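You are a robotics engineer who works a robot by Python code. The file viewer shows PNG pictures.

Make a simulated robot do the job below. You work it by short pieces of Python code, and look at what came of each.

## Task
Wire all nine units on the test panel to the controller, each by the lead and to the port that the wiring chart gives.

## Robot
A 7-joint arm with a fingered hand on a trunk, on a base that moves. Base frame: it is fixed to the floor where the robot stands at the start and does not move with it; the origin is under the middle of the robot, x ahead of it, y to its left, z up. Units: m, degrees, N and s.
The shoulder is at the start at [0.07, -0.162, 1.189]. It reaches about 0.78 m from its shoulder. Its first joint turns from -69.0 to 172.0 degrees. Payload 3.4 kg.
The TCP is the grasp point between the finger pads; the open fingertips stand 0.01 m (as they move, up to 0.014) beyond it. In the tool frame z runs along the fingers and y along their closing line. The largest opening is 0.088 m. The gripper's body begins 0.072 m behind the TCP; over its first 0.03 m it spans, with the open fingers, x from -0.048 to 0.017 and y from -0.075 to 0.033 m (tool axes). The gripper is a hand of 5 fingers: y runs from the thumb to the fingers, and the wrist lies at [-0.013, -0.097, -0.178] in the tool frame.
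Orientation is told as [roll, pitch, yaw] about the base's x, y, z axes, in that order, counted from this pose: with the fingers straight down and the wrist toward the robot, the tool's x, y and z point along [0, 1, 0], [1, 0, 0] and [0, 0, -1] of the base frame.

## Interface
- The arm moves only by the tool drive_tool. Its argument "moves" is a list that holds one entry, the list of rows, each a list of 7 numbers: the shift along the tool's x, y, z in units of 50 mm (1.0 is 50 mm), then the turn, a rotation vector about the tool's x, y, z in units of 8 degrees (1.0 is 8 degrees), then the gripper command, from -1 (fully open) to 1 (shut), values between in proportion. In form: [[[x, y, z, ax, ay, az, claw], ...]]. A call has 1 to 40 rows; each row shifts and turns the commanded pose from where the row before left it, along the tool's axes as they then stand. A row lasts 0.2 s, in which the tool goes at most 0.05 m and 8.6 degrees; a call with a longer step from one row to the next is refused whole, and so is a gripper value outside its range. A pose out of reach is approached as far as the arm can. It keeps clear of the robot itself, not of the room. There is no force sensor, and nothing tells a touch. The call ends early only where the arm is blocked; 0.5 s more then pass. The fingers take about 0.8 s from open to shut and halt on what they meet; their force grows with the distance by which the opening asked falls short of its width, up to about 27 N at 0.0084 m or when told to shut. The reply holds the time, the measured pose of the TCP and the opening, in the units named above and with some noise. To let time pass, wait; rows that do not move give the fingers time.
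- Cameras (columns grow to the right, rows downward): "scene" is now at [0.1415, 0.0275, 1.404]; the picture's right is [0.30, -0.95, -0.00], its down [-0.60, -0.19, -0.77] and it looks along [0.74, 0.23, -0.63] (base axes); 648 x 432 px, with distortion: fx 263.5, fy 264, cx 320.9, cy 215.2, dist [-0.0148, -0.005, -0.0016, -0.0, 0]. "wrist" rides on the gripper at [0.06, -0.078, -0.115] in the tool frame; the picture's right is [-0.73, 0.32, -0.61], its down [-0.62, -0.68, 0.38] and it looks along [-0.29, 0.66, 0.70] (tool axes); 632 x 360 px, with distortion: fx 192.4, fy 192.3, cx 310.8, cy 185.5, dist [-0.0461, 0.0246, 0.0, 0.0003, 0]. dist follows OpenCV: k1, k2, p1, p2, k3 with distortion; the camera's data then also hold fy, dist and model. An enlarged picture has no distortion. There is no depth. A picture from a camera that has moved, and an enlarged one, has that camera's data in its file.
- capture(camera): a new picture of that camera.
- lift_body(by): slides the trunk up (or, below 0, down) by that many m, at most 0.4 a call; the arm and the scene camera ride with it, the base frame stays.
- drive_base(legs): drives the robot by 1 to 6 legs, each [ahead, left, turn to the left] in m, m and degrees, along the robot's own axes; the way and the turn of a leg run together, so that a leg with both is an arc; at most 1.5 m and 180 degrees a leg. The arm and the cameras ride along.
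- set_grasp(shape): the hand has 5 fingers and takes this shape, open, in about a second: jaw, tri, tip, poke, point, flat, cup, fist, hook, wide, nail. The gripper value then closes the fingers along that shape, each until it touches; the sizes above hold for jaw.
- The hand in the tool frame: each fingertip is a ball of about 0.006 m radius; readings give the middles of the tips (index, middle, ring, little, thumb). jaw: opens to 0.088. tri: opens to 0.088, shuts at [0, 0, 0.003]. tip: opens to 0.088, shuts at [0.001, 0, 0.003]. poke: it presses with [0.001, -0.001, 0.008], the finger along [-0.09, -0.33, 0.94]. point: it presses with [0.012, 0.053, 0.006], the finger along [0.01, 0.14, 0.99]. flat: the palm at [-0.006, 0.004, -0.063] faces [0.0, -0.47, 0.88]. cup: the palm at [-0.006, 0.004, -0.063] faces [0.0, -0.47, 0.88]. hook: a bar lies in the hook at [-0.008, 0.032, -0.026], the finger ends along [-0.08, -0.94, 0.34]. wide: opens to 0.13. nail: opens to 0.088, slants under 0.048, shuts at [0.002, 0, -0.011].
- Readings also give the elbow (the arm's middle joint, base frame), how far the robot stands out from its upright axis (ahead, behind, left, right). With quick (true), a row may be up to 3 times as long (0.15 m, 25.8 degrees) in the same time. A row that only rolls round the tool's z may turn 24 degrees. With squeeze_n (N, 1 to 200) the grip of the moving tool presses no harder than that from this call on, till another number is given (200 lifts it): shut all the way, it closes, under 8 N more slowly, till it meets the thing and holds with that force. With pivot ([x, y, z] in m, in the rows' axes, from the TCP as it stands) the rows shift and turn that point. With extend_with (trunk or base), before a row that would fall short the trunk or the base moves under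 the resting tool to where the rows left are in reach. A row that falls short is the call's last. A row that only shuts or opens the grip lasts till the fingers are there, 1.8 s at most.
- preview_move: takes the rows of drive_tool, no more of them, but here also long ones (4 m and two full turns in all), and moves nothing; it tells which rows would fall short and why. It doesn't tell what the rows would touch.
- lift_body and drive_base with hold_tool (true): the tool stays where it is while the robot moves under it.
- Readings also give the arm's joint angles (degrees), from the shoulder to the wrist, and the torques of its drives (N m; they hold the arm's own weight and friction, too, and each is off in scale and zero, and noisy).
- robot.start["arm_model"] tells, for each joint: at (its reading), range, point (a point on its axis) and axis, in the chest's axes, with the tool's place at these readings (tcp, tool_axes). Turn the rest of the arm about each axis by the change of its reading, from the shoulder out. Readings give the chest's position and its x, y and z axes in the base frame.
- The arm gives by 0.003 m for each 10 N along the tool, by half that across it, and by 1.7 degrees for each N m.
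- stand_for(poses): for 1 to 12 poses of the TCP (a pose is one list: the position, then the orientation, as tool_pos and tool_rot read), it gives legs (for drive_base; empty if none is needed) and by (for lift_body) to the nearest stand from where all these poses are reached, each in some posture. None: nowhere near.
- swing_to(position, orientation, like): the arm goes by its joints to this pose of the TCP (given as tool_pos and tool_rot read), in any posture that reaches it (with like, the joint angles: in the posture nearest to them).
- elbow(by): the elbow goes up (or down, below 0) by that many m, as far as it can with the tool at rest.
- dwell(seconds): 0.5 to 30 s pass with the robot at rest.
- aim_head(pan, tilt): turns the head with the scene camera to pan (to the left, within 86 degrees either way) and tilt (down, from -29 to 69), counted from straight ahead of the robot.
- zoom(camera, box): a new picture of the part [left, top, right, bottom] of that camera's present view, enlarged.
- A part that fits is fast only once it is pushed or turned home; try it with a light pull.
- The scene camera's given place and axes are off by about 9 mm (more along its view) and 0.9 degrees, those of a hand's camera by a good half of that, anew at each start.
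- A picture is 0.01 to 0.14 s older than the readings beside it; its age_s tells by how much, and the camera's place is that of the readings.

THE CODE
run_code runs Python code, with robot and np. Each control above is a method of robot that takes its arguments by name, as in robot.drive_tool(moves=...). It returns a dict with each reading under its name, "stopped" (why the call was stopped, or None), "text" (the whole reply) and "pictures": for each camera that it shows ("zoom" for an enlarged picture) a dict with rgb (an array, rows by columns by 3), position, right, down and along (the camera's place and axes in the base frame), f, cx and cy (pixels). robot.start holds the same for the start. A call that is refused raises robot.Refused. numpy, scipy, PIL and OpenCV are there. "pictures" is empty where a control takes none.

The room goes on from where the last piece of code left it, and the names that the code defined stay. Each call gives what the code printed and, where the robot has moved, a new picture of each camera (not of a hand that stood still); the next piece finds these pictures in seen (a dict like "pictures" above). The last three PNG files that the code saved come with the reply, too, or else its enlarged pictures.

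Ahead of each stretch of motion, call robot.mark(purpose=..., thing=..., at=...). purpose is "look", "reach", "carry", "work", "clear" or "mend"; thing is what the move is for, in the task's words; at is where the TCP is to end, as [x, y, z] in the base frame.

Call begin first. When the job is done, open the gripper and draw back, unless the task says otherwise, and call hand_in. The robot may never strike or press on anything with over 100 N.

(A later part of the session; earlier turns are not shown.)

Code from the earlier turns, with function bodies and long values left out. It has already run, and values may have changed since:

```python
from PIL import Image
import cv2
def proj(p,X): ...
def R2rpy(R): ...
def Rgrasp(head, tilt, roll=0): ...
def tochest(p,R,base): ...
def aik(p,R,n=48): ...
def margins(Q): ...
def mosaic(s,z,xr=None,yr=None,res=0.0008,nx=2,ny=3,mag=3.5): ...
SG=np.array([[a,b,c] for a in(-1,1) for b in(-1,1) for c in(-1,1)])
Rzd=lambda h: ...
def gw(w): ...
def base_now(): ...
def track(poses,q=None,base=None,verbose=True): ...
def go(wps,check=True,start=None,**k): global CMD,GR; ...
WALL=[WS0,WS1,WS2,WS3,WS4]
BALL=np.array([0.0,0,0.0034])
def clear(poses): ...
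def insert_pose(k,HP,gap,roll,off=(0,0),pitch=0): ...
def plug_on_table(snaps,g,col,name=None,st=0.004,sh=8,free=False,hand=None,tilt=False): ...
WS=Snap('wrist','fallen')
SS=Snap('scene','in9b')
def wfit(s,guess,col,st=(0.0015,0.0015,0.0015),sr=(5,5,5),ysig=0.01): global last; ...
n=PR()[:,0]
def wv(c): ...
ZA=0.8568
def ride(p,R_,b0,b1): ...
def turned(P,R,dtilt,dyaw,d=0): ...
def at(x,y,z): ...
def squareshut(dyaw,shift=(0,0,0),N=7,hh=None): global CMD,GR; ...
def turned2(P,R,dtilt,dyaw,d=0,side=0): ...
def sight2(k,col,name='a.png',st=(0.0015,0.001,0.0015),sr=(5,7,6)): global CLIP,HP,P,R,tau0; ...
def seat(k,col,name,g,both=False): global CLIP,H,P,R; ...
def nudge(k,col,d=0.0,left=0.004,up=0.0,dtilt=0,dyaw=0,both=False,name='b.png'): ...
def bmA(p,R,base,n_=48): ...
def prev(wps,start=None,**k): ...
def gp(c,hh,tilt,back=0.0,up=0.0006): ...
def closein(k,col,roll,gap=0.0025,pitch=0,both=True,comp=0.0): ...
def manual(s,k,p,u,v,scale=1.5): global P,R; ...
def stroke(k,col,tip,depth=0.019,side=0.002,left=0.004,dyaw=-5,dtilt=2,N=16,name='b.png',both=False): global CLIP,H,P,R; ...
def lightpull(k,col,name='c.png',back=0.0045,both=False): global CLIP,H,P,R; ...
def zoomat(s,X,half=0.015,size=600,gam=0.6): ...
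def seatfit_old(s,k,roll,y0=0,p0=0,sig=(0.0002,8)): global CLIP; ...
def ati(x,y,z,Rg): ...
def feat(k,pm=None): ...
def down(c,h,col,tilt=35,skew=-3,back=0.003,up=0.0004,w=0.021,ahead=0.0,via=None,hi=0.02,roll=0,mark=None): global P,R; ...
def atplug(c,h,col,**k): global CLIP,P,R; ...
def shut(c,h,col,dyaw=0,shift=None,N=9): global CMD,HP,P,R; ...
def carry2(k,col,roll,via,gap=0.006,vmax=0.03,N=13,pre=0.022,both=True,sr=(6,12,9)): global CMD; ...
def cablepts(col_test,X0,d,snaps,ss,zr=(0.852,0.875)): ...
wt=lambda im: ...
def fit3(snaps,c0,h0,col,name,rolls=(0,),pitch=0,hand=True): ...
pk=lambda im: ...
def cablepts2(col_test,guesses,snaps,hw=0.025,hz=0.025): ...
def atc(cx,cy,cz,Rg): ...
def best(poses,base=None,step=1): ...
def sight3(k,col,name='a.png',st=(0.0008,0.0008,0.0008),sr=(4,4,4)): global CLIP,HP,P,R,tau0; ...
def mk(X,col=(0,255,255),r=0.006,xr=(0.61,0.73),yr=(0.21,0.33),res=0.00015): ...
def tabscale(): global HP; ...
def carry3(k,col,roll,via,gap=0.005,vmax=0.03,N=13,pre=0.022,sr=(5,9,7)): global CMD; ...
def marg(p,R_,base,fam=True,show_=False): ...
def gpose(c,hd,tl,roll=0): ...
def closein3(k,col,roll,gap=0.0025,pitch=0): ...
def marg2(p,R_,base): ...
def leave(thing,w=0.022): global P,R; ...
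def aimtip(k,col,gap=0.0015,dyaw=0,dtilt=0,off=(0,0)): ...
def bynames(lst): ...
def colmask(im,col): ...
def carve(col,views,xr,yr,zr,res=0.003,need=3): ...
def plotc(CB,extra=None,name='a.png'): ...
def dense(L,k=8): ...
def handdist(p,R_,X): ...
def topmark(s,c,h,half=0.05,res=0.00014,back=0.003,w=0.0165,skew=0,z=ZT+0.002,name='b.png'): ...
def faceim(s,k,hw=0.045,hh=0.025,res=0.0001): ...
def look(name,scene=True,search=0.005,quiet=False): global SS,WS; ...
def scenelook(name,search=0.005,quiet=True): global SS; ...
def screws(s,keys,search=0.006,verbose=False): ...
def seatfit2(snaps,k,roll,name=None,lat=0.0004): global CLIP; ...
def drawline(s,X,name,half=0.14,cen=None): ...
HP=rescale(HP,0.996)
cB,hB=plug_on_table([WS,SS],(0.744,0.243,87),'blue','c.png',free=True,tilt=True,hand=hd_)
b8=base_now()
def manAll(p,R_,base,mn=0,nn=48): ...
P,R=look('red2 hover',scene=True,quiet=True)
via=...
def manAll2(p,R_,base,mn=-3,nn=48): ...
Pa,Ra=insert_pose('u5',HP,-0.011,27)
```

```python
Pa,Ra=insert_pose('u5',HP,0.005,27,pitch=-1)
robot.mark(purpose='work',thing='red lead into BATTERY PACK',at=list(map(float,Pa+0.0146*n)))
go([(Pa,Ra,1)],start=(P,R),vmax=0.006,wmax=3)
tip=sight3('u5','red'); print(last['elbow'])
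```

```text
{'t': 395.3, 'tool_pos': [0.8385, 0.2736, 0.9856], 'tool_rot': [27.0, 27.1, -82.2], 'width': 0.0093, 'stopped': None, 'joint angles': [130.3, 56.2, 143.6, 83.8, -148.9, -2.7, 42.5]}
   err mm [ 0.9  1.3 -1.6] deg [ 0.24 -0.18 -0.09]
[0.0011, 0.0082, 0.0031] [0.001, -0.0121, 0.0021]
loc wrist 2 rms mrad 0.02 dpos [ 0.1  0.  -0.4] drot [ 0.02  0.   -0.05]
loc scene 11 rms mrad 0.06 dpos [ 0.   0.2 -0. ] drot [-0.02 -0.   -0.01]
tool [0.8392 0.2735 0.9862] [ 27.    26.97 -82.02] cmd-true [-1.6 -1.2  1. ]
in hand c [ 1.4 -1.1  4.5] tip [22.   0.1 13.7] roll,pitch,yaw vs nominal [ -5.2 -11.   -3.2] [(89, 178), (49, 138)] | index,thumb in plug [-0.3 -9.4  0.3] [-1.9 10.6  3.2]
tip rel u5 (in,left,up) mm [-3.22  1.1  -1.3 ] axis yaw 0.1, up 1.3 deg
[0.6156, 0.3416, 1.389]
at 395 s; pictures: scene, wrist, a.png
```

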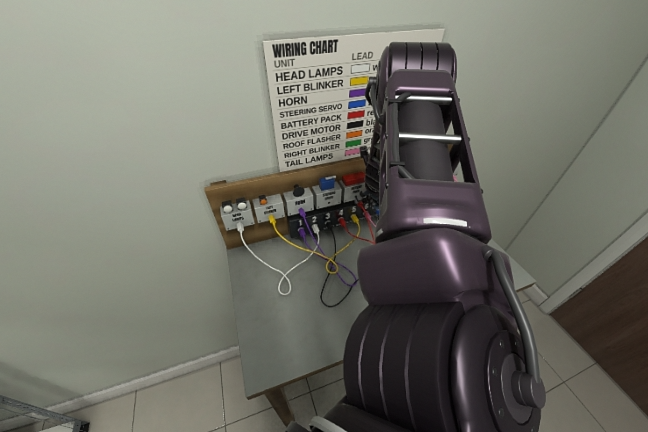

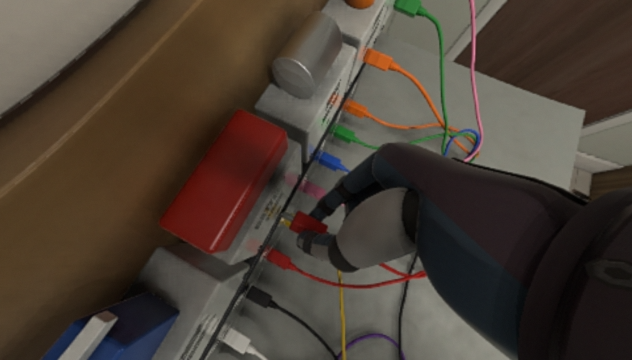

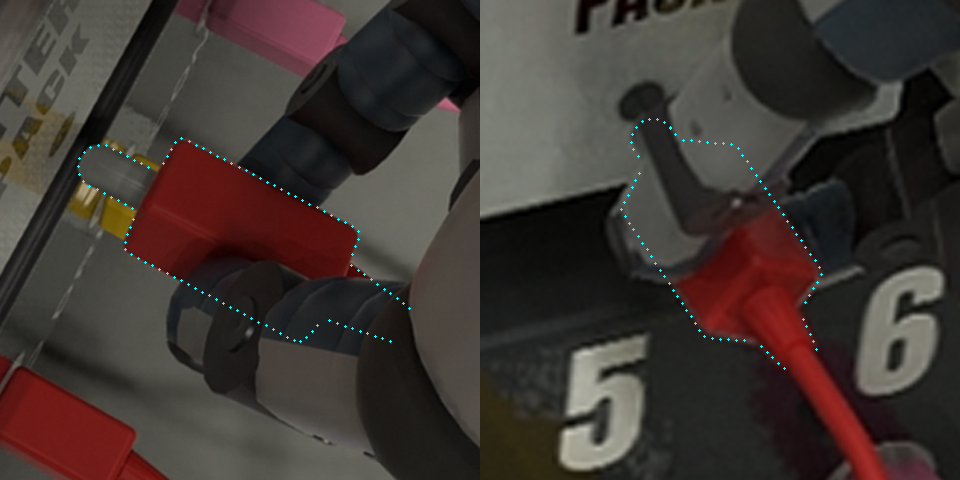

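```python
CMD=(P.copy(),R.copy())
tip,F=stroke('u5','red',tip,depth=0.019,side=0.0025,left=0.002,dyaw=-3,dtilt=0.5,both=False)
```

```text
clear of panel 12.4 mm (part 0, row 0), of table 124.2 mm
{'t': 397.6, 'tool_pos': [0.8568, 0.2751, 0.9881], 'tool_rot': [25.6, 27.2, -85.4], 'width': 0.0075, 'stopped': None, 'joint angles': [119.6, 49.8, 142.9, 77.8, -131.8, -11.3, 37.6]}
   err mm [-4.3 -3.  -1.1] deg [0.17 0.34 0.15]
[-0.0002, 0.0091, 0.0029] [-0.0009, -0.01, 0.0015] force [5.7 2.  2.4]
wrist: no features
tool [0.8564 0.2746 0.9895] [ 25.54  27.13 -85.42] cmd-true [ 4.7  3.5 -0.3]
in hand c [-2.6  0.2  3.6] tip [17.8  0.5 13.5] roll,pitch,yaw vs nominal [-9.4 -9.3 -0.9] [(54, 143)] | index,thumb in plug [ 2.  -9.1  0.2] [0.4 9.6 4.3]
tip rel u5 (in,left,up) mm [10.23  0.21 -0.18] axis yaw 0.2, up -0.6 deg
tip rel u5 (in,left,up) mm [10.24  0.22 -0.11] axis yaw 0.2, up -0.6 deg
at 398 s; pictures: scene, wrist, b.png
```

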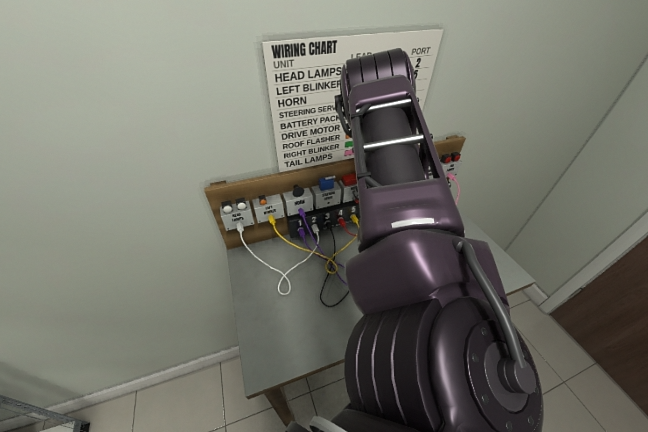

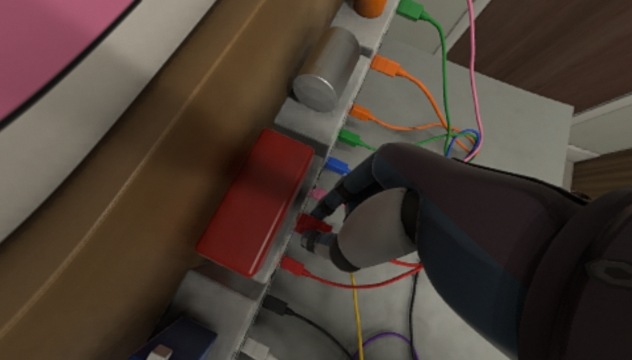

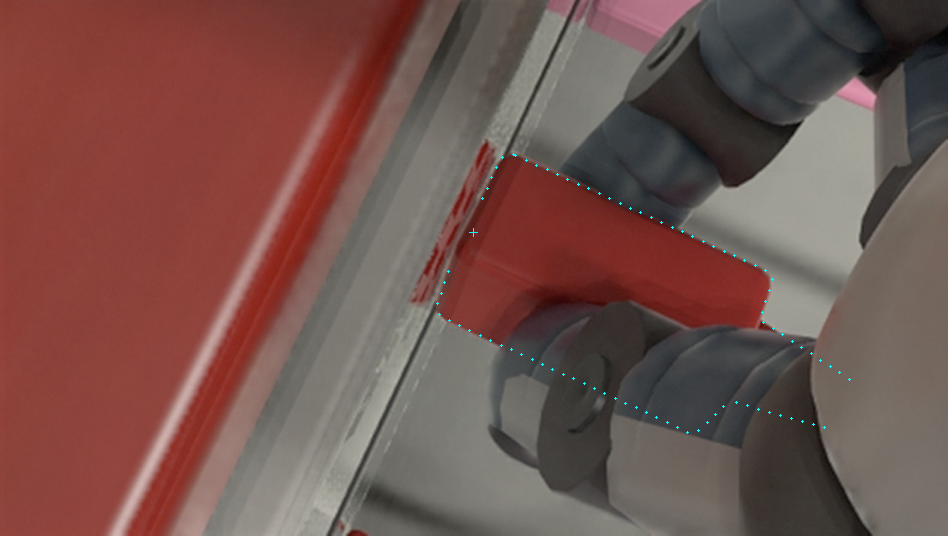

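```python
F=lightpull('u5','red',back=0.0065,both=False)
```

```text
{'t': 399.0, 'tool_pos': [0.8522, 0.2747, 0.9886], 'tool_rot': [25.8, 27.0, -85.1], 'width': 0.0071, 'stopped': None, 'joint angles': [123.1, 51.2, 142.8, 80.5, -132.0, -8.5, 34.9]}
   err mm [ 2.2  1.5 -0.9] deg [-0.02  0.15  0.36]
pull force [-6.6 -1.1  3.8] [0.0007, 0.0079, 0.0032] [0.003, -0.0102, 0.0017]
loc wrist 1 rms mrad 0.00 dpos [ 0.1 -0.5  0.3] drot [-0.02 -0.01  0.  ]
tool [0.852  0.2744 0.9896] [ 25.78  27.08 -85.09] cmd-true [-2.  -1.2 -0.1]
in hand c [ 0.8 -0.6  5. ] tip [21.2  1.4 14.8] roll,pitch,yaw vs nominal [-4.3 -9.4 -5.3] [(50, 144)] | index,thumb in plug [-0.1 -8.7  0.8] [-0.4  9.2  4.8]
tip rel u5 (in,left,up) mm [ 9.38 -0.44 -0.18] axis yaw -3.5, up -2.2 deg
tip rel u5 (in,left,up) mm [ 9.38 -0.45 -0.36] axis yaw -3.5, up -2.2 deg
at 399 s; pictures: scene, wrist, c.png
```

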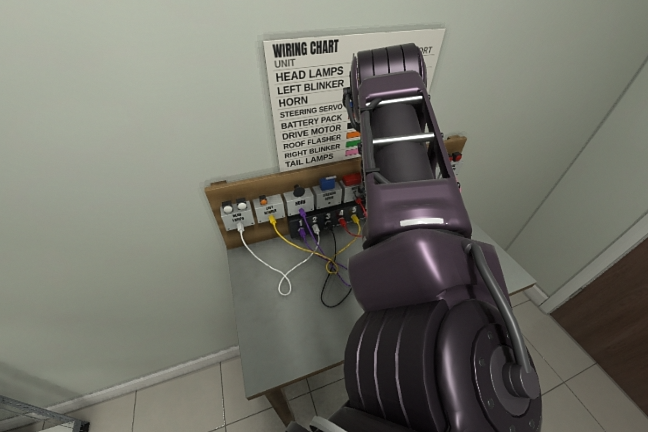

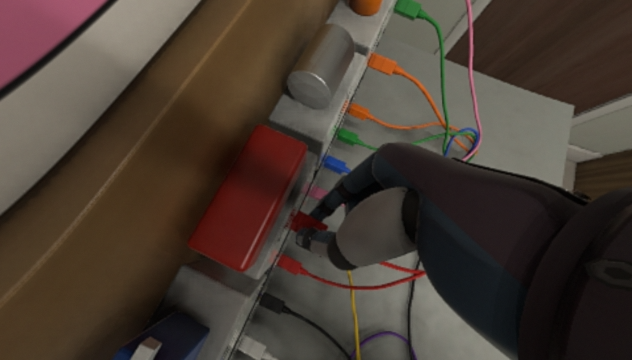

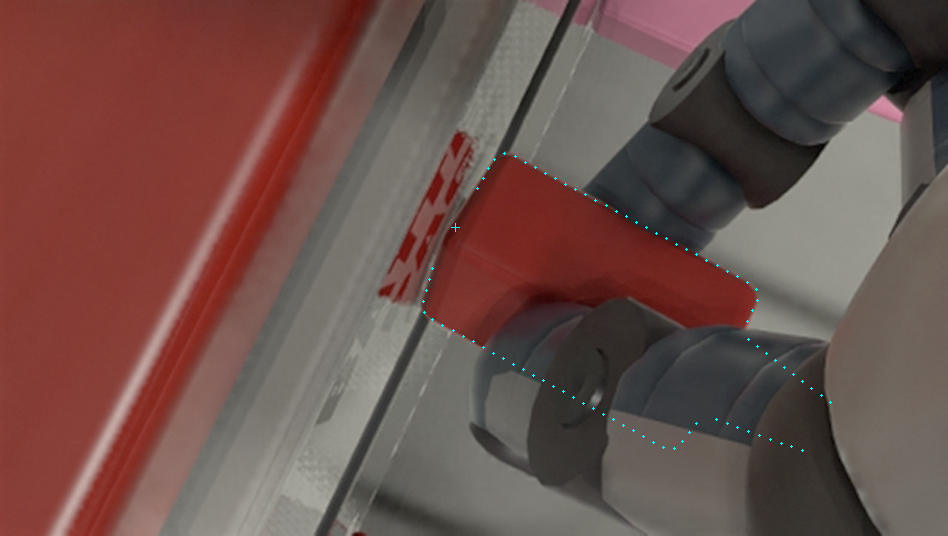

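```python
P1=P-0.03*R[:,2]-0.015*n+[0,0,0.006]
Pg,Rg=gpose(cB,66,26)
wp=[(P1,R,gw(0.022)),(np.array([0.765,0.23,1.01]),Rgrasp(22,26,15),gw(0.022)),(np.array([0.725,0.215,0.93]),Rgrasp(60,26,0),gw(0.022)),(Pg+[0,0,0.02],Rg,gw(0.022)),(Pg,Rg,gw(0.022))]
poses=prev(wp,vmax=0.04,wmax=8); clear(poses); o=track(poses)
Q,EL=aik(*tochest(Pg,Rg,base_now()),n=36); m=margins(Q)
for i in range(len(Q)):
    if m[i]>3: print('  ',round(m[i]),np.round(Q[i]),'elbow',np.round(Rzd(b8[2])@EL[i]+[b8[0],b8[1],b8[3]],2))
```

```text
13 every row is in reach

clear of panel 26.7 mm (part 0, row 0), of table 9.5 mm
[0.841 0.269 1.006] 9 [ 129.   51.  138.   85. -128.   -8.   29.]
[0.817 0.256 1.019] 14 [ 141.   53.  133.   92. -118.   -3.    9.]
[0.792 0.243 1.017] 14 [ 156.   58.  127.   97. -145.    8.   20.]
[0.771 0.233 1.012] 4 [ 166.   61.  119.  102. -158.   14.   21.]
[0.759 0.228 1.007] -6 [ 176.   63.  111.  104. -168.   19.   18.]
[0.748 0.223 0.997] 26 [ 144.   57.  120.  105.  -37.  -30. -104.]
[0.739 0.22  0.984] 27 [ 140.   60.  120.  104.  -41.  -37. -106.]
[0.731 0.217 0.968] 28 [ 142.   65.  119.  102.  -44.  -41. -114.]
[0.727 0.216 0.95 ] 27 [ 143.   70.  119.   99.  -48.  -43. -121.]
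[0.725 0.215 0.928] 26 [ 143.   76.  121.   94.  -54.  -44. -126.]
[0.737 0.235 0.9  ] 19 [ 151.   83.  123.   89.  -56.  -37. -134.]
[0.742 0.243 0.875] -2 [ 172.   89.  107.   83.  -59.  -32. -138.]
[0.742 0.243 0.86 ] 9 [ 161.   92.  119.   80.  -60.  -31. -138.]
   31 [-35.  33.  44.  80.  59. -35.  23.] elbow [0.36 0.23 1.09]
   37 [-29.  29.  50.  80.  57. -41.  17.] elbow [0.36 0.26 1.07]
   35 [-24.  26.  55.  80.  53. -46.  11.] elbow [0.36 0.28 1.05]
   29 [-19.  22.  61.  80.  50. -52.   5.] elbow [0.37 0.3  1.04]
   24 [-13.  20.  67.  80.  46. -57.  -1.] elbow [0.38 0.32 1.02]
   19 [ -7.  18.  73.  80.  42. -62.  -6.] elbow [0.4  0.35 1.02]
   15 [ -1.  16.  79.  80.  37. -66. -12.] elbow [0.41 0.37 1.01]
   11 [  5.  16.  86.  80.  32. -70. -18.] elbow [0.43 0.39 1.01]
   8 [ 11.  16.  92.  80.  27. -73. -25.] elbow [0.45 0.41 1.02]
   5 [ 17.  16.  99.  80.  21. -76. -31.] elbow [0.47 0.42 1.02]
   4 [ 56.  36. 139.  80. -20. -77. -79.] elbow [0.61 0.42 1.15]
   25 [ -41.   87.  -37.   80.  -60.  -30. -140.] elbow [0.53 0.22 1.26]
   6 [-60.  64.  14.  80. -29.  -8. 157.] elbow [0.44 0.18 1.21]
   10 [-56.  58.  19.  80.  20.  -7. 101.] elbow [0.42 0.18 1.19]
   14 [-52.  53.  24.  80.  49. -11.  64.] elbow [0.4  0.18 1.17]
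   18 [-48.  48.  29.  80.  58. -17.  47.] elbow [0.39 0.19 1.15]
   22 [-44.  42.  34.  80.  61. -23.  37.] elbow [0.38 0.2  1.13]
   27 [-39.  38.  39.  80.  61. -29.  29.] elbow [0.37 0.22 1.11]
   15 [ -35.   33.   44.   80. -121.   35. -157.] elbow [0.36 0.23 1.09]
   9 [ -29.   29.   50.   80. -123.   41. -163.] elbow [0.36 0.26 1.07]
   4 [  -1.   16.   79.   80. -143.   66.  168.] elbow [0.41 0.37 1.01]
   10 [   5.   16.   86.   80. -148.   70.  162.] elbow [0.43 0.39 1.01]
   8 [  11.   16.   92.   80. -153.   73.  155.] elbow [0.45 0.41 1.02]
   5 [  17.   16.   99.   80. -159.   76.  149.] elbow [0.47 0.42 1.02]
   4 [ 56.  36. 139.  80. 160.  77. 101.] elbow [0.61 0.42 1.15]
   25 [-41.  87. -37.  80. 120.  30.  40.] elbow [0.53 0.22 1.26]
   3 [-63.  70.   9.  80. 128.  12.   8.] elbow [0.46 0.18 1.23]
   6 [-60.  64.  14.  80. 151.   8. -23.] elbow [0.44 0.18 1.21]
   4 [ -56.   58.   19.   80. -160.    7.  -79.] elbow [0.42 0.18 1.19]
   14 [ -52.   53.   24.   80. -131.   11. -116.] elbow [0.4  0.18 1.17]
   18 [ -48.   48.   29.   80. -122.   17. -133.] elbow [0.39 0.19 1.15]
   22 [ -44.   42.   34.   80. -119.   23. -143.] elbow [0.38 0.2  1.13]
   21 [ -39.   38.   39.   80. -119.   29. -151.] elbow [0.37 0.22 1.11]
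   4 [ 139.   93.  143.   80.  -60.  -30. -140.] elbow [0.53 0.22 1.26]
   5 [ 141.  142. -141.   80.   61.  -29.   29.] elbow [0.37 0.22 1.11]
   4 [139.  93. 143.  80. 120.  30.  40.] elbow [0.53 0.22 1.26]
   5 [ 141.  142. -141.   80. -119.   29. -151.] elbow [0.37 0.22 1.11]
at 399 s; pictures: scene, wrist
```

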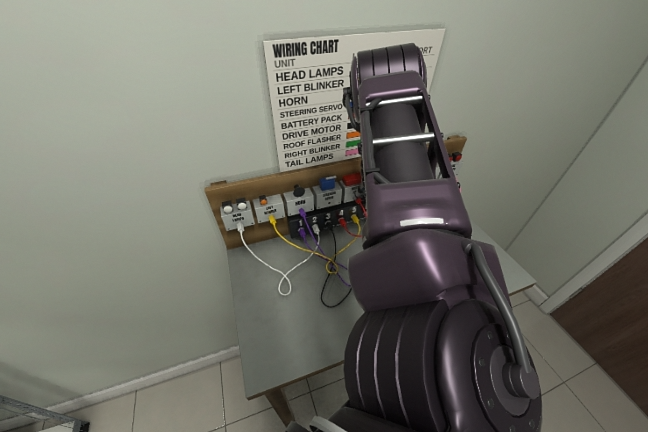

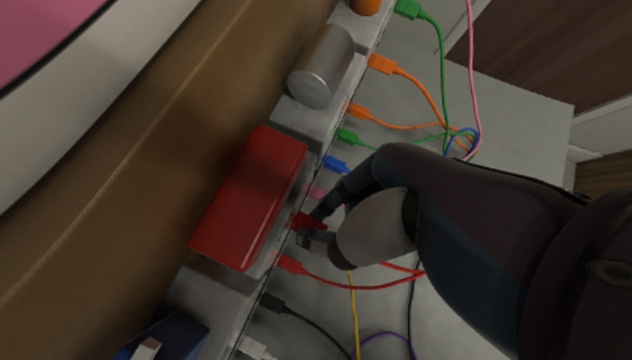

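```python
leave('red plug in BATTERY PACK')
robot.mark(purpose='reach',thing='blue lead (free plug)',at=list(map(float,Pg)))
wp=[(P1,R,gw(0.022)),(np.array([0.765,0.225,1.01]),Rgrasp(22,26,15),gw(0.022)),(np.array([0.72,0.205,0.925]),Rgrasp(62,26,0),gw(0.022))]
go(wp,start=(P,R),vmax=0.04,wmax=8)
P,R=look('blue hover2',scene=True,quiet=True)
c,h=plug_on_table([WS],(cB[0],cB[1],hB),'blue','a.png',hand=(P,R,last['fingertips']))
Image.fromarray(mosaic(SS,ZA,(0.55,0.88),(0.05,0.5),res=0.0005)).save('b.png')
```

```text
{'t': 400.3, 'tool_pos': [0.8492, 0.2738, 0.989], 'tool_rot': [25.8, 27.2, -85.2], 'width': 0.0227, 'stopped': None, 'joint angles': [123.1, 51.3, 142.6, 80.5, -132.0, -8.7, 34.9]}
{'t': 404.2, 'tool_pos': [0.72, 0.2045, 0.9248], 'tool_rot': [25.7, 0.2, -28.0], 'width': 0.0227, 'stopped': None, 'joint angles': [91.8, 59.5, 139.1, 91.3, -45.8, -67.2, -102.0]}
   err mm [ 0.  -0.5 -0.2] deg [-0.17  0.32  0.  ]
tool [0.7195 0.2042 0.9256] [ 25.79   0.15 -27.88] cmd-true [ 0.5  0.8 -0.6]
plug [0.7431 0.2439 0.8568] [ 0.  0. 84.] [(92, 185)]
at 404 s; pictures: scene, wrist, a.png, b.png
```

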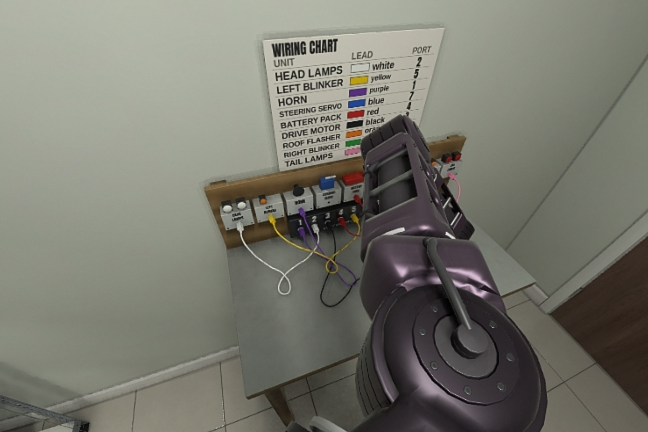

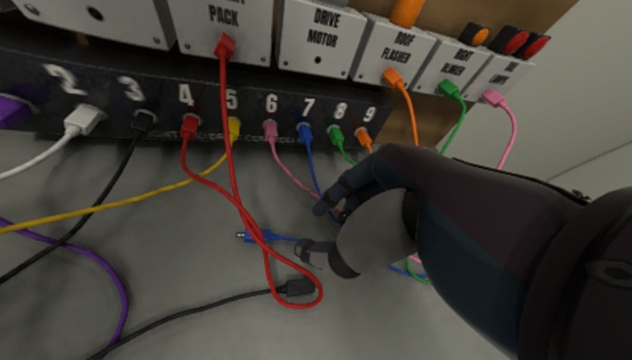

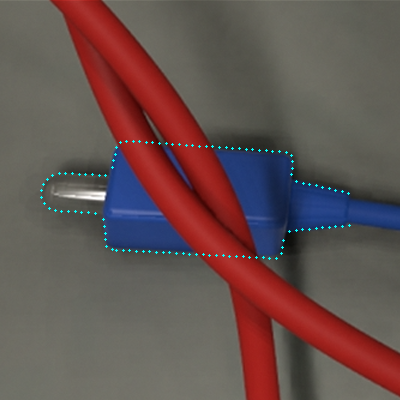

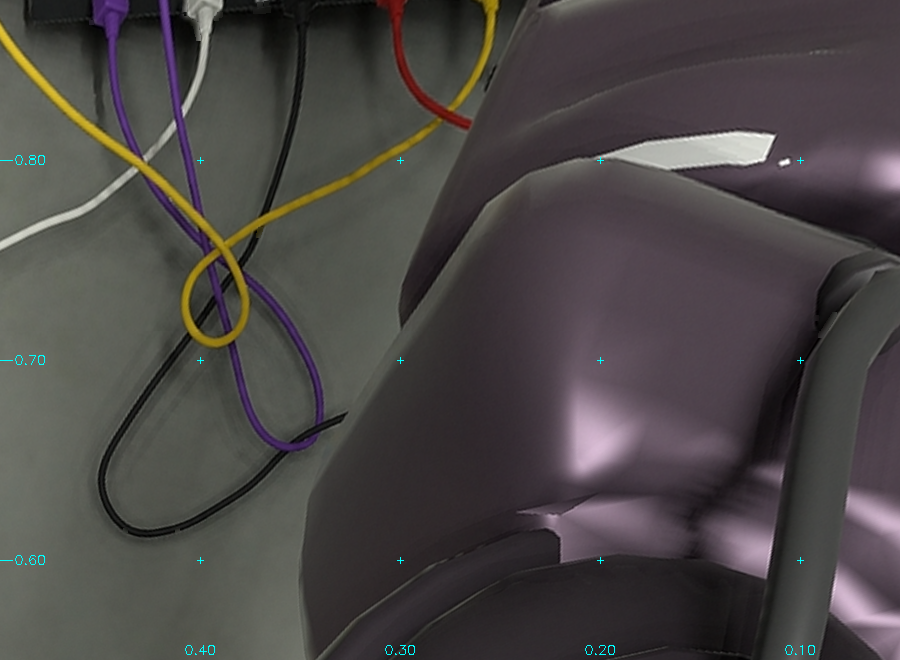

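```python
r=robot.zoom(camera='wrist',box=[150,20,400,330]); pz=r['pictures']['zoom']; print(pz['rgb'].shape,pz['f'],pz['position'])
Image.fromarray(pz['rgb']).resize((pz['rgb'].shape[1]*2,pz['rgb'].shape[0]*2),Image.BICUBIC).save('a.png')
Wp=[s for s in WALL if s.name=='red home u5'][-1]
Image.fromarray(Wp.pic()['rgb']).resize((1264,720),Image.BICUBIC).save('b.png')
Image.fromarray(SS.pic()['rgb'][150:330,280:460]).resize((900,900),Image.BICUBIC).save('c.png')
```

```text
(357, 632, 3) 217.1 [0.6524 0.2429 1.0562]
at 404 s; pictures: a.png, b.png, c.png
```

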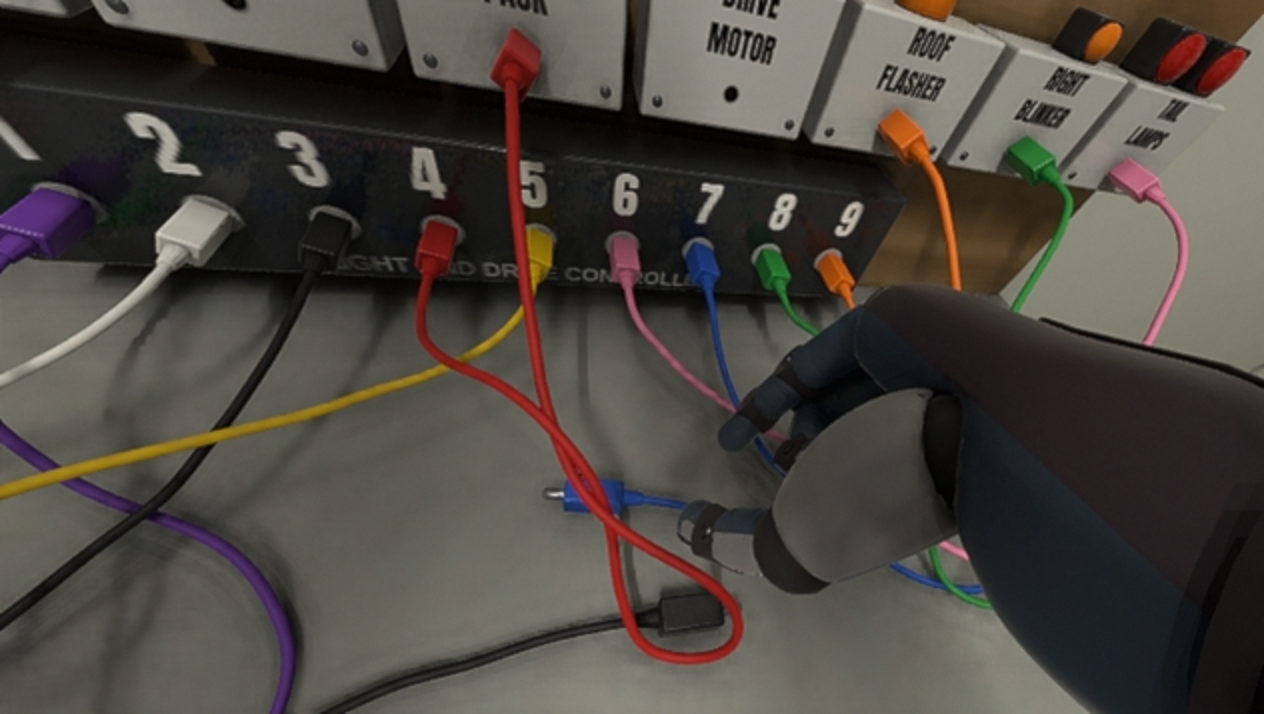

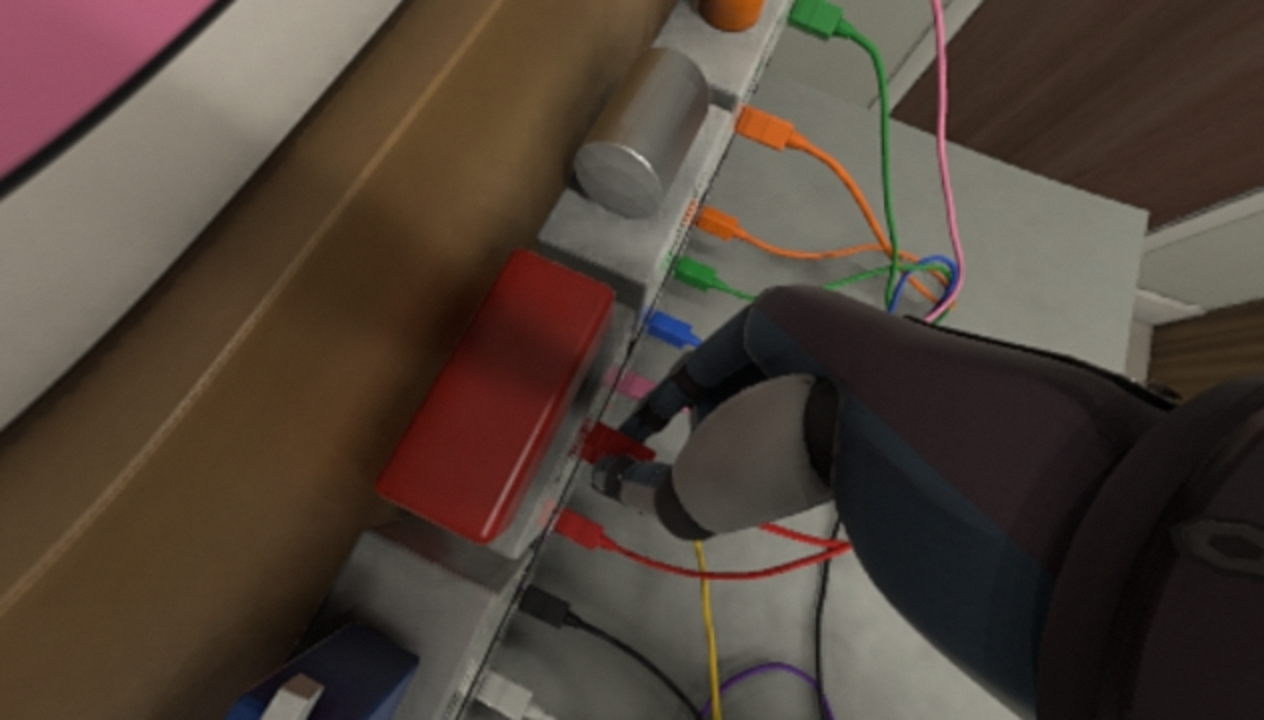

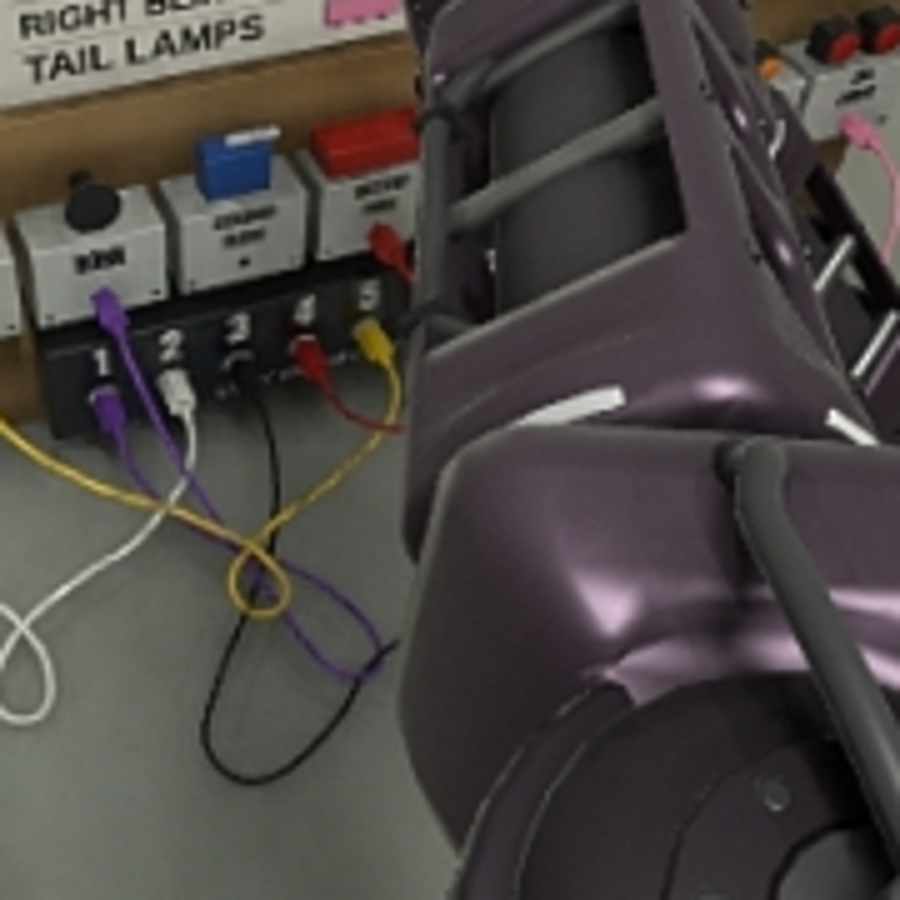

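```python
def trace3d(s,pz,pts,col,scale=2,dia=0.004,show_=True):
    o=pz['position']; D=[]
    for u,v in pts:
        d=pz['along']+pz['right']*((u/scale-pz['cx'])/pz['f'])+pz['down']*((v/scale-pz['cy'])/pz['f']); D.append(d/np.linalg.norm(d))
    D=np.array(D); o=s.pose()[0]; out=[]
    for i,d in enumerate(D):
        t=D[min(i+1,len(D)-1)]-D[max(i-1,0)]; t-=d*(t@d); t/=np.linalg.norm(t); w=np.cross(d,t)
        p=s.tile(o+0.15*d+0.012*SG,2,6); a=np.linspace(-0.05,0.05,401); ws=[]; cs=[]
        for b in (-0.008,0,0.008):
            uv=proj(p,o+0.15*(d+b*t+a[:,None]*w)).astype(np.float32); px=cv2.remap(p['rgb'],uv[None,:,0],uv[None,:,1],cv2.INTER_LINEAR)[0].astype(float)
            sig={'red':px[:,0]-px[:,1],'blue':px[:,2]-px[:,0],'pink':px[:,0]-px[:,1]}[col]/(px.sum(1)+20); m=sig>0.5*np.percentile(sig,92)
            lab,nl=scipy.ndimage.label(m); j=min(range(1,nl+1),key=lambda j:np.abs(a[lab==j]).min()); ws.append((lab==j).sum()*(a[1]-a[0])); cs.append(a[lab==j].mean())
        out.append((d+np.median(cs)*w,np.median(ws)))
    return o,out
import scipy.ndimage
o,cal=trace3d(WS,pz,[(648,500),(662,502),(676,504)],'blue'); d,w=cal[1]; dist=(0.8555-o[2])/d[2]; dia=w*dist; print('lead diameter',dia)
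pts=[(428,285),(421,320),(440,357),(490,380),(525,402),(560,450),(585,495),(625,532),(670,558),(715,588),(737,620),(725,650),(685,660),(645,648),(622,605),(614,555),(600,500),(570,455),(543,395),(535,350),(522,260),(515,170),(513,110)]
o,out=trace3d(WS,pz,pts,'red')
RED=np.array([o+d*dia/w for d,w in out])
for p_,x in zip(pts,RED): print(p_,np.round(x,3))
```

```text
lead diameter 0.0035884914217183656
(428, 285) [0.808 0.311 0.918]
(421, 320) [0.809 0.319 0.897]
(440, 357) [0.775 0.3   0.913]
(490, 380) [0.757 0.279 0.923]
(525, 402) [0.744 0.266 0.928]
(560, 450) [0.703 0.25  0.972]
(585, 495) [0.718 0.247 0.916]
(625, 532) [0.706 0.234 0.913]
(670, 558) [0.698 0.22  0.909]
(715, 588) [0.688 0.206 0.908]
(737, 620) [0.682 0.194 0.885]
(725, 650) [0.676 0.194 0.867]
(685, 660) [0.675 0.209 0.864]
(645, 648) [0.681 0.223 0.86 ]
(622, 605) [0.693 0.233 0.878]
(614, 555) [0.705 0.237 0.893]
(600, 500) [0.689 0.244 0.977]
(570, 455) [0.696 0.249 0.981]
(543, 395) [0.747 0.261 0.928]
(535, 350) [0.758 0.264 0.939]
(522, 260) [0.776 0.268 0.959]
(515, 170) [0.8   0.272 0.975]
(513, 110) [0.799 0.27  0.993]
at 404 s; pictures: 2944_zoom.png, 2945_zoom.png, 2946_zoom.png
```

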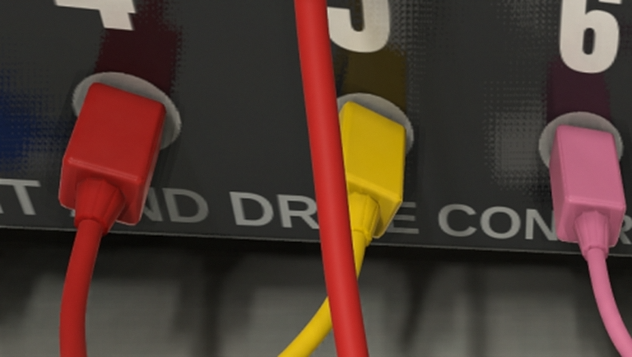

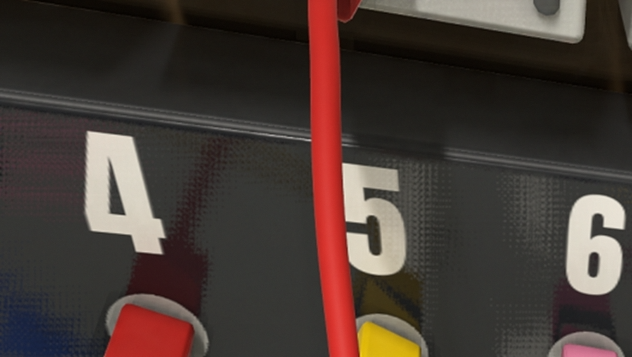

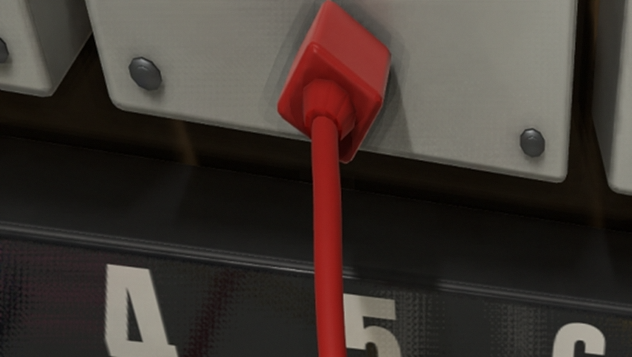

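```python
RD=dense(RED[[0,2,3,4,6,7,8,9,10,11,12,13,14,15,18,19,20,21]])
g_=gw(0.022)
wp=[(np.array([0.733,0.187,0.906]),Rgrasp(62,26),g_),(np.array([0.737,0.215,0.882]),Rgrasp(62,26),g_),(np.array([0.735,0.325,0.882]),Rgrasp(62,26),g_)]
wp2=[(np.array([0.739,0.245,0.882]),Rgrasp(68,26),g_)]
poses=prev(wp+wp2+[(gpose(c,72,26)[0],Rgrasp(72,26),g_)],vmax=0.02,wmax=8); clear(poses); o=track(poses,verbose=False); print([round(x[0]) if x else None for x in o]); print([handdist(p,R_,RD) for p,R_ in poses])
```

```text
16 every row is in reach

clear of panel 100.5 mm (part 1, row 15), of table 9.5 mm
[6, 1, -3, -3, -1, 0, 1, 2, 3, 3, 6, 5, 5, 4, 3, 4]
[(8, 0), (17, 0), (6, 1), (-7, 1), (-13, 1), (-5, 1), (-12, 4), (-9, 2), (-6, 6), (-6, 6), (-8, 2), (-9, 4), (-5, 4), (-14, 1), (-15, 1), (-14, 1)]
at 404 s; pictures: scene, wrist
```

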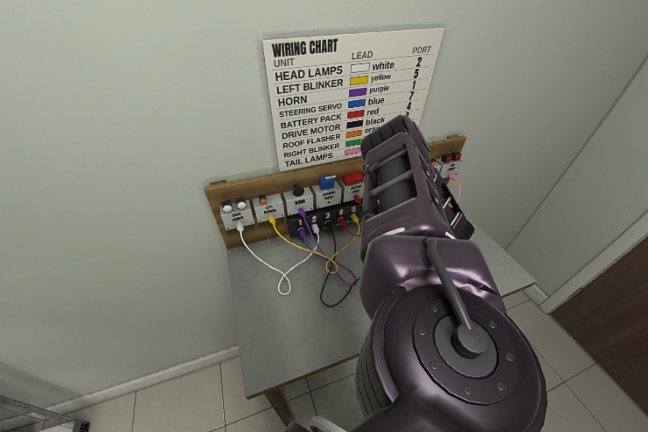

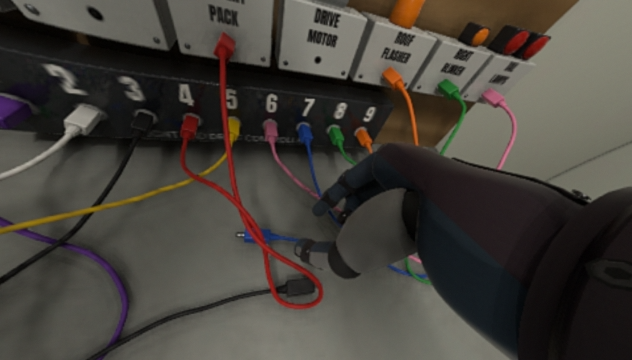

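```python
robot.mark(purpose='work',thing='red lead brushed aside, off the blue and black plugs',at=[0.735,0.325,0.882])
go(wp,start=(P,R),vmax=0.02,wmax=8)
P,R=look('swept',scene=True,quiet=True)
```

```text
{'t': 407.4, 'tool_pos': [0.7361, 0.3262, 0.8816], 'tool_rot': [26.0, -0.1, -28.2], 'width': 0.0227, 'stopped': None, 'joint angles': [79.1, 34.8, 146.6, 99.7, -22.4, -70.2, -98.1]}
   err mm [ 1.1  1.2 -0.4] deg [-0.05 -0.09 -0.2 ]
tool [0.7354 0.3258 0.8818] [ 25.96   0.04 -28.24] cmd-true [-0.4 -0.8  0.2]
at 407 s; pictures: scene, wrist, 2965_zoom.png, 2966_zoom.png, 2967_zoom.png
```

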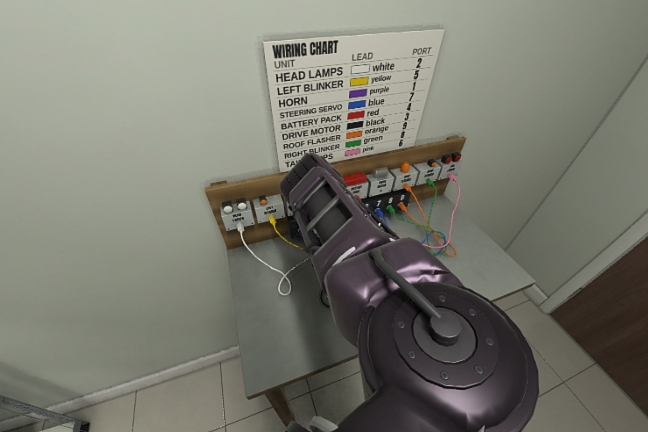

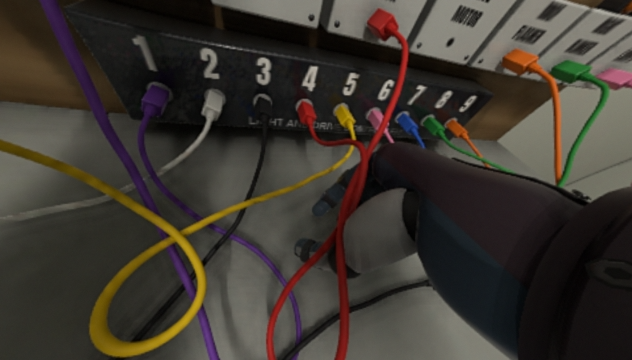

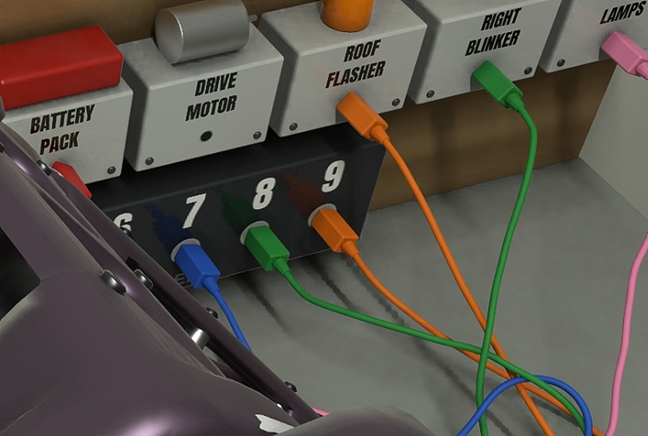

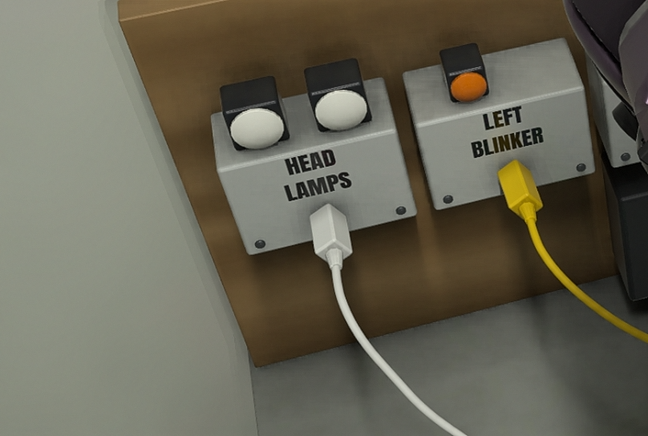

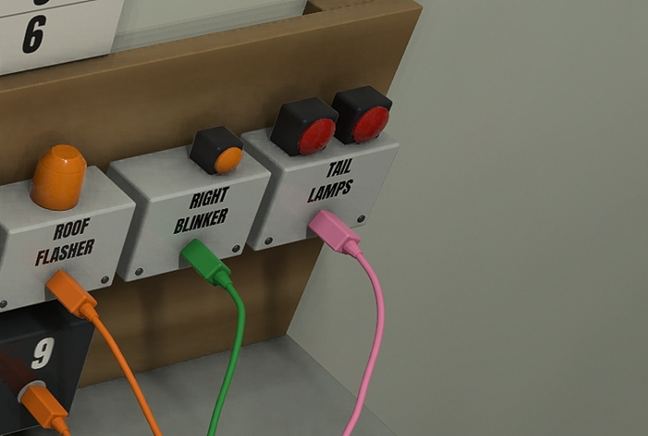

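```python
Pg,Rg=gpose(c,70,26)
robot.mark(purpose='reach',thing='blue lead (free plug)',at=list(map(float,Pg)))
go([(np.array([0.741,0.241,0.882]),Rg,g_)],start=(P,R),vmax=0.022,wmax=8)
P,R=look('blue hover3',scene=True,quiet=True)
c,h=plug_on_table([WS],(cB[0],cB[1],hB),'blue','a.png',hand=(P,R,last['fingertips']))
Image.fromarray(WS.pic()['rgb']).resize((1264,720),Image.BICUBIC).save('b.png')
```

```text
{'t': 409.0, 'tool_pos': [0.7424, 0.2408, 0.8823], 'tool_rot': [26.4, -0.3, -19.8], 'width': 0.0227, 'stopped': None, 'joint angles': [67.8, 46.9, 145.1, 81.1, -34.9, -74.7, -92.3]}
   err mm [ 1.4 -0.2  0.3] deg [ 0.27 -0.42  0.2 ]
tool [0.7411 0.2407 0.8825] [ 26.34  -0.22 -19.86] cmd-true [-0.1  0.3 -0.5]
plug [0.7428 0.2447 0.8568] [ 0.   0.  83.3] [(62, 178)]
at 409 s; pictures: scene, wrist, a.png, b.png
```

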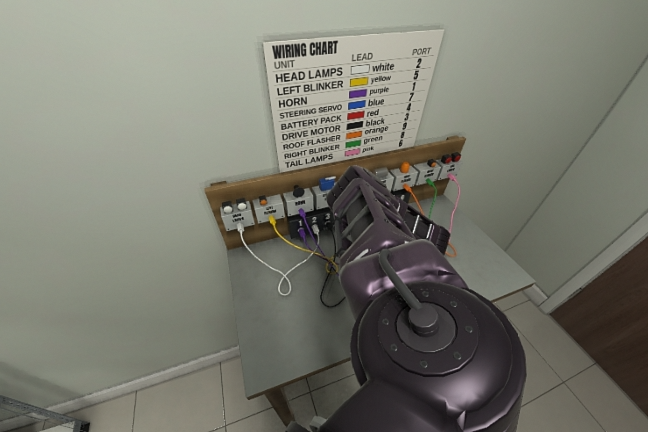

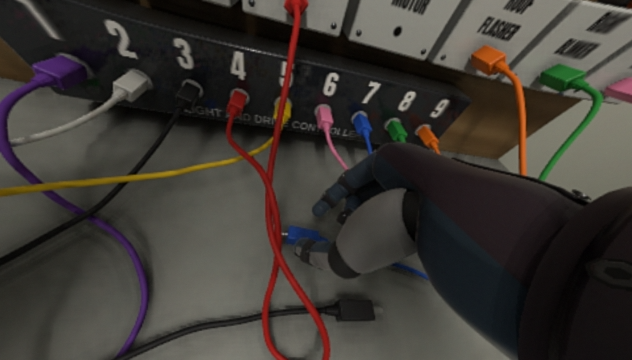

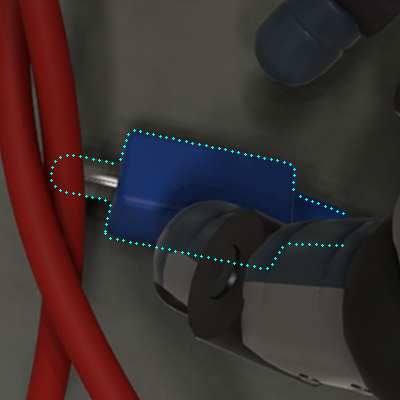

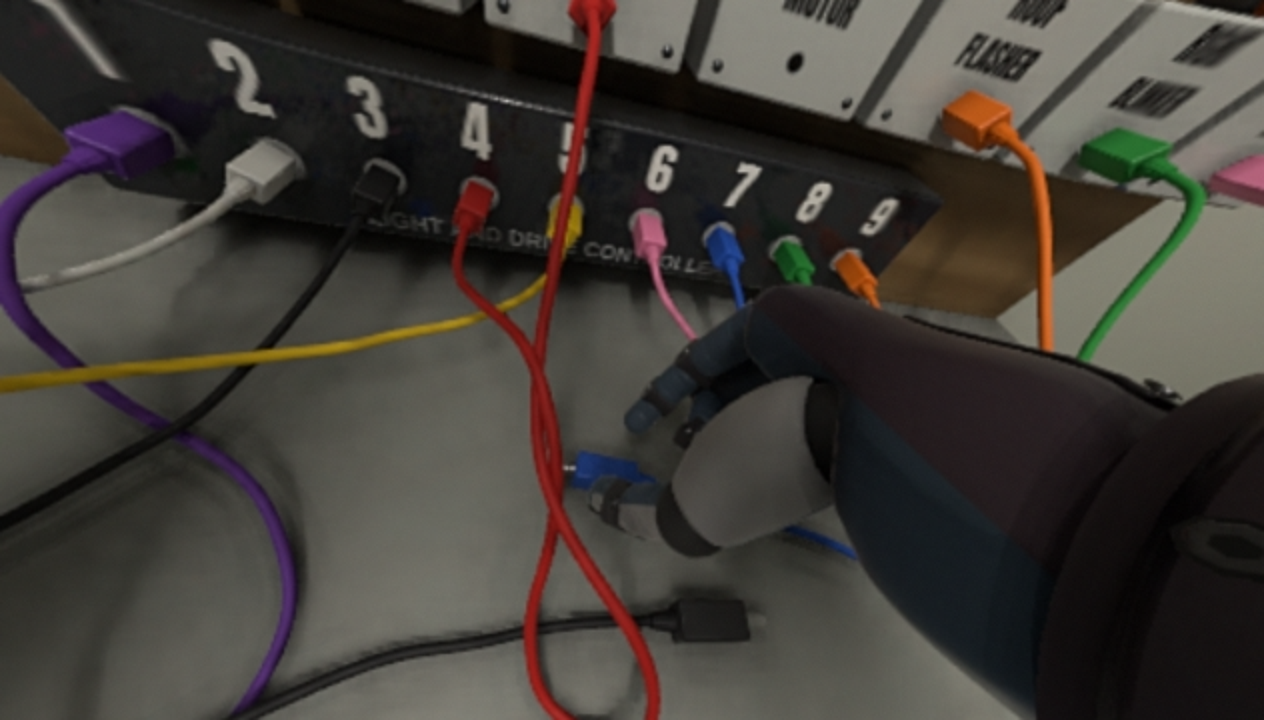

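```python
c,h=np.array([0.743,0.2442,ZA]),84.0
Rg=Rgrasp(h-10,26); Pg=np.array([c[0],c[1],ZA])+Rzd(h)@[-0.003,0,0.0004]-Rg@BALL
go([(Pg+[0,0,0.010],Rg,g_),(Pg,Rg,g_)],start=(P,R),vmax=0.012,wmax=6)
c,h,f=atplug(c,h,'blue')
```

```text
{'t': 409.8, 'tool_pos': [0.7444, 0.2382, 0.8608], 'tool_rot': [25.8, 0.1, -16.2], 'width': 0.0224, 'stopped': None, 'joint angles': [59.8, 45.2, 146.2, 73.9, -32.8, -75.3, -89.3]}
   err mm [ 2.1 -1.6  0.5] deg [-0.16  0.15 -0.2 ]
tool [0.7419 0.2406 0.8615] [ 25.99   0.11 -16.29] cmd-true [ 0.3 -0.8 -1.3]
plug [0.7425 0.2452 0.8568] [ 0.   0.  83.3] [(89, 180)]
index,thumb [[ -5.9 -17.4   2.5]
 [ -0.8  17.8   3.5]] skew -9.6
at 410 s; pictures: scene, wrist, a.png, b.png
```

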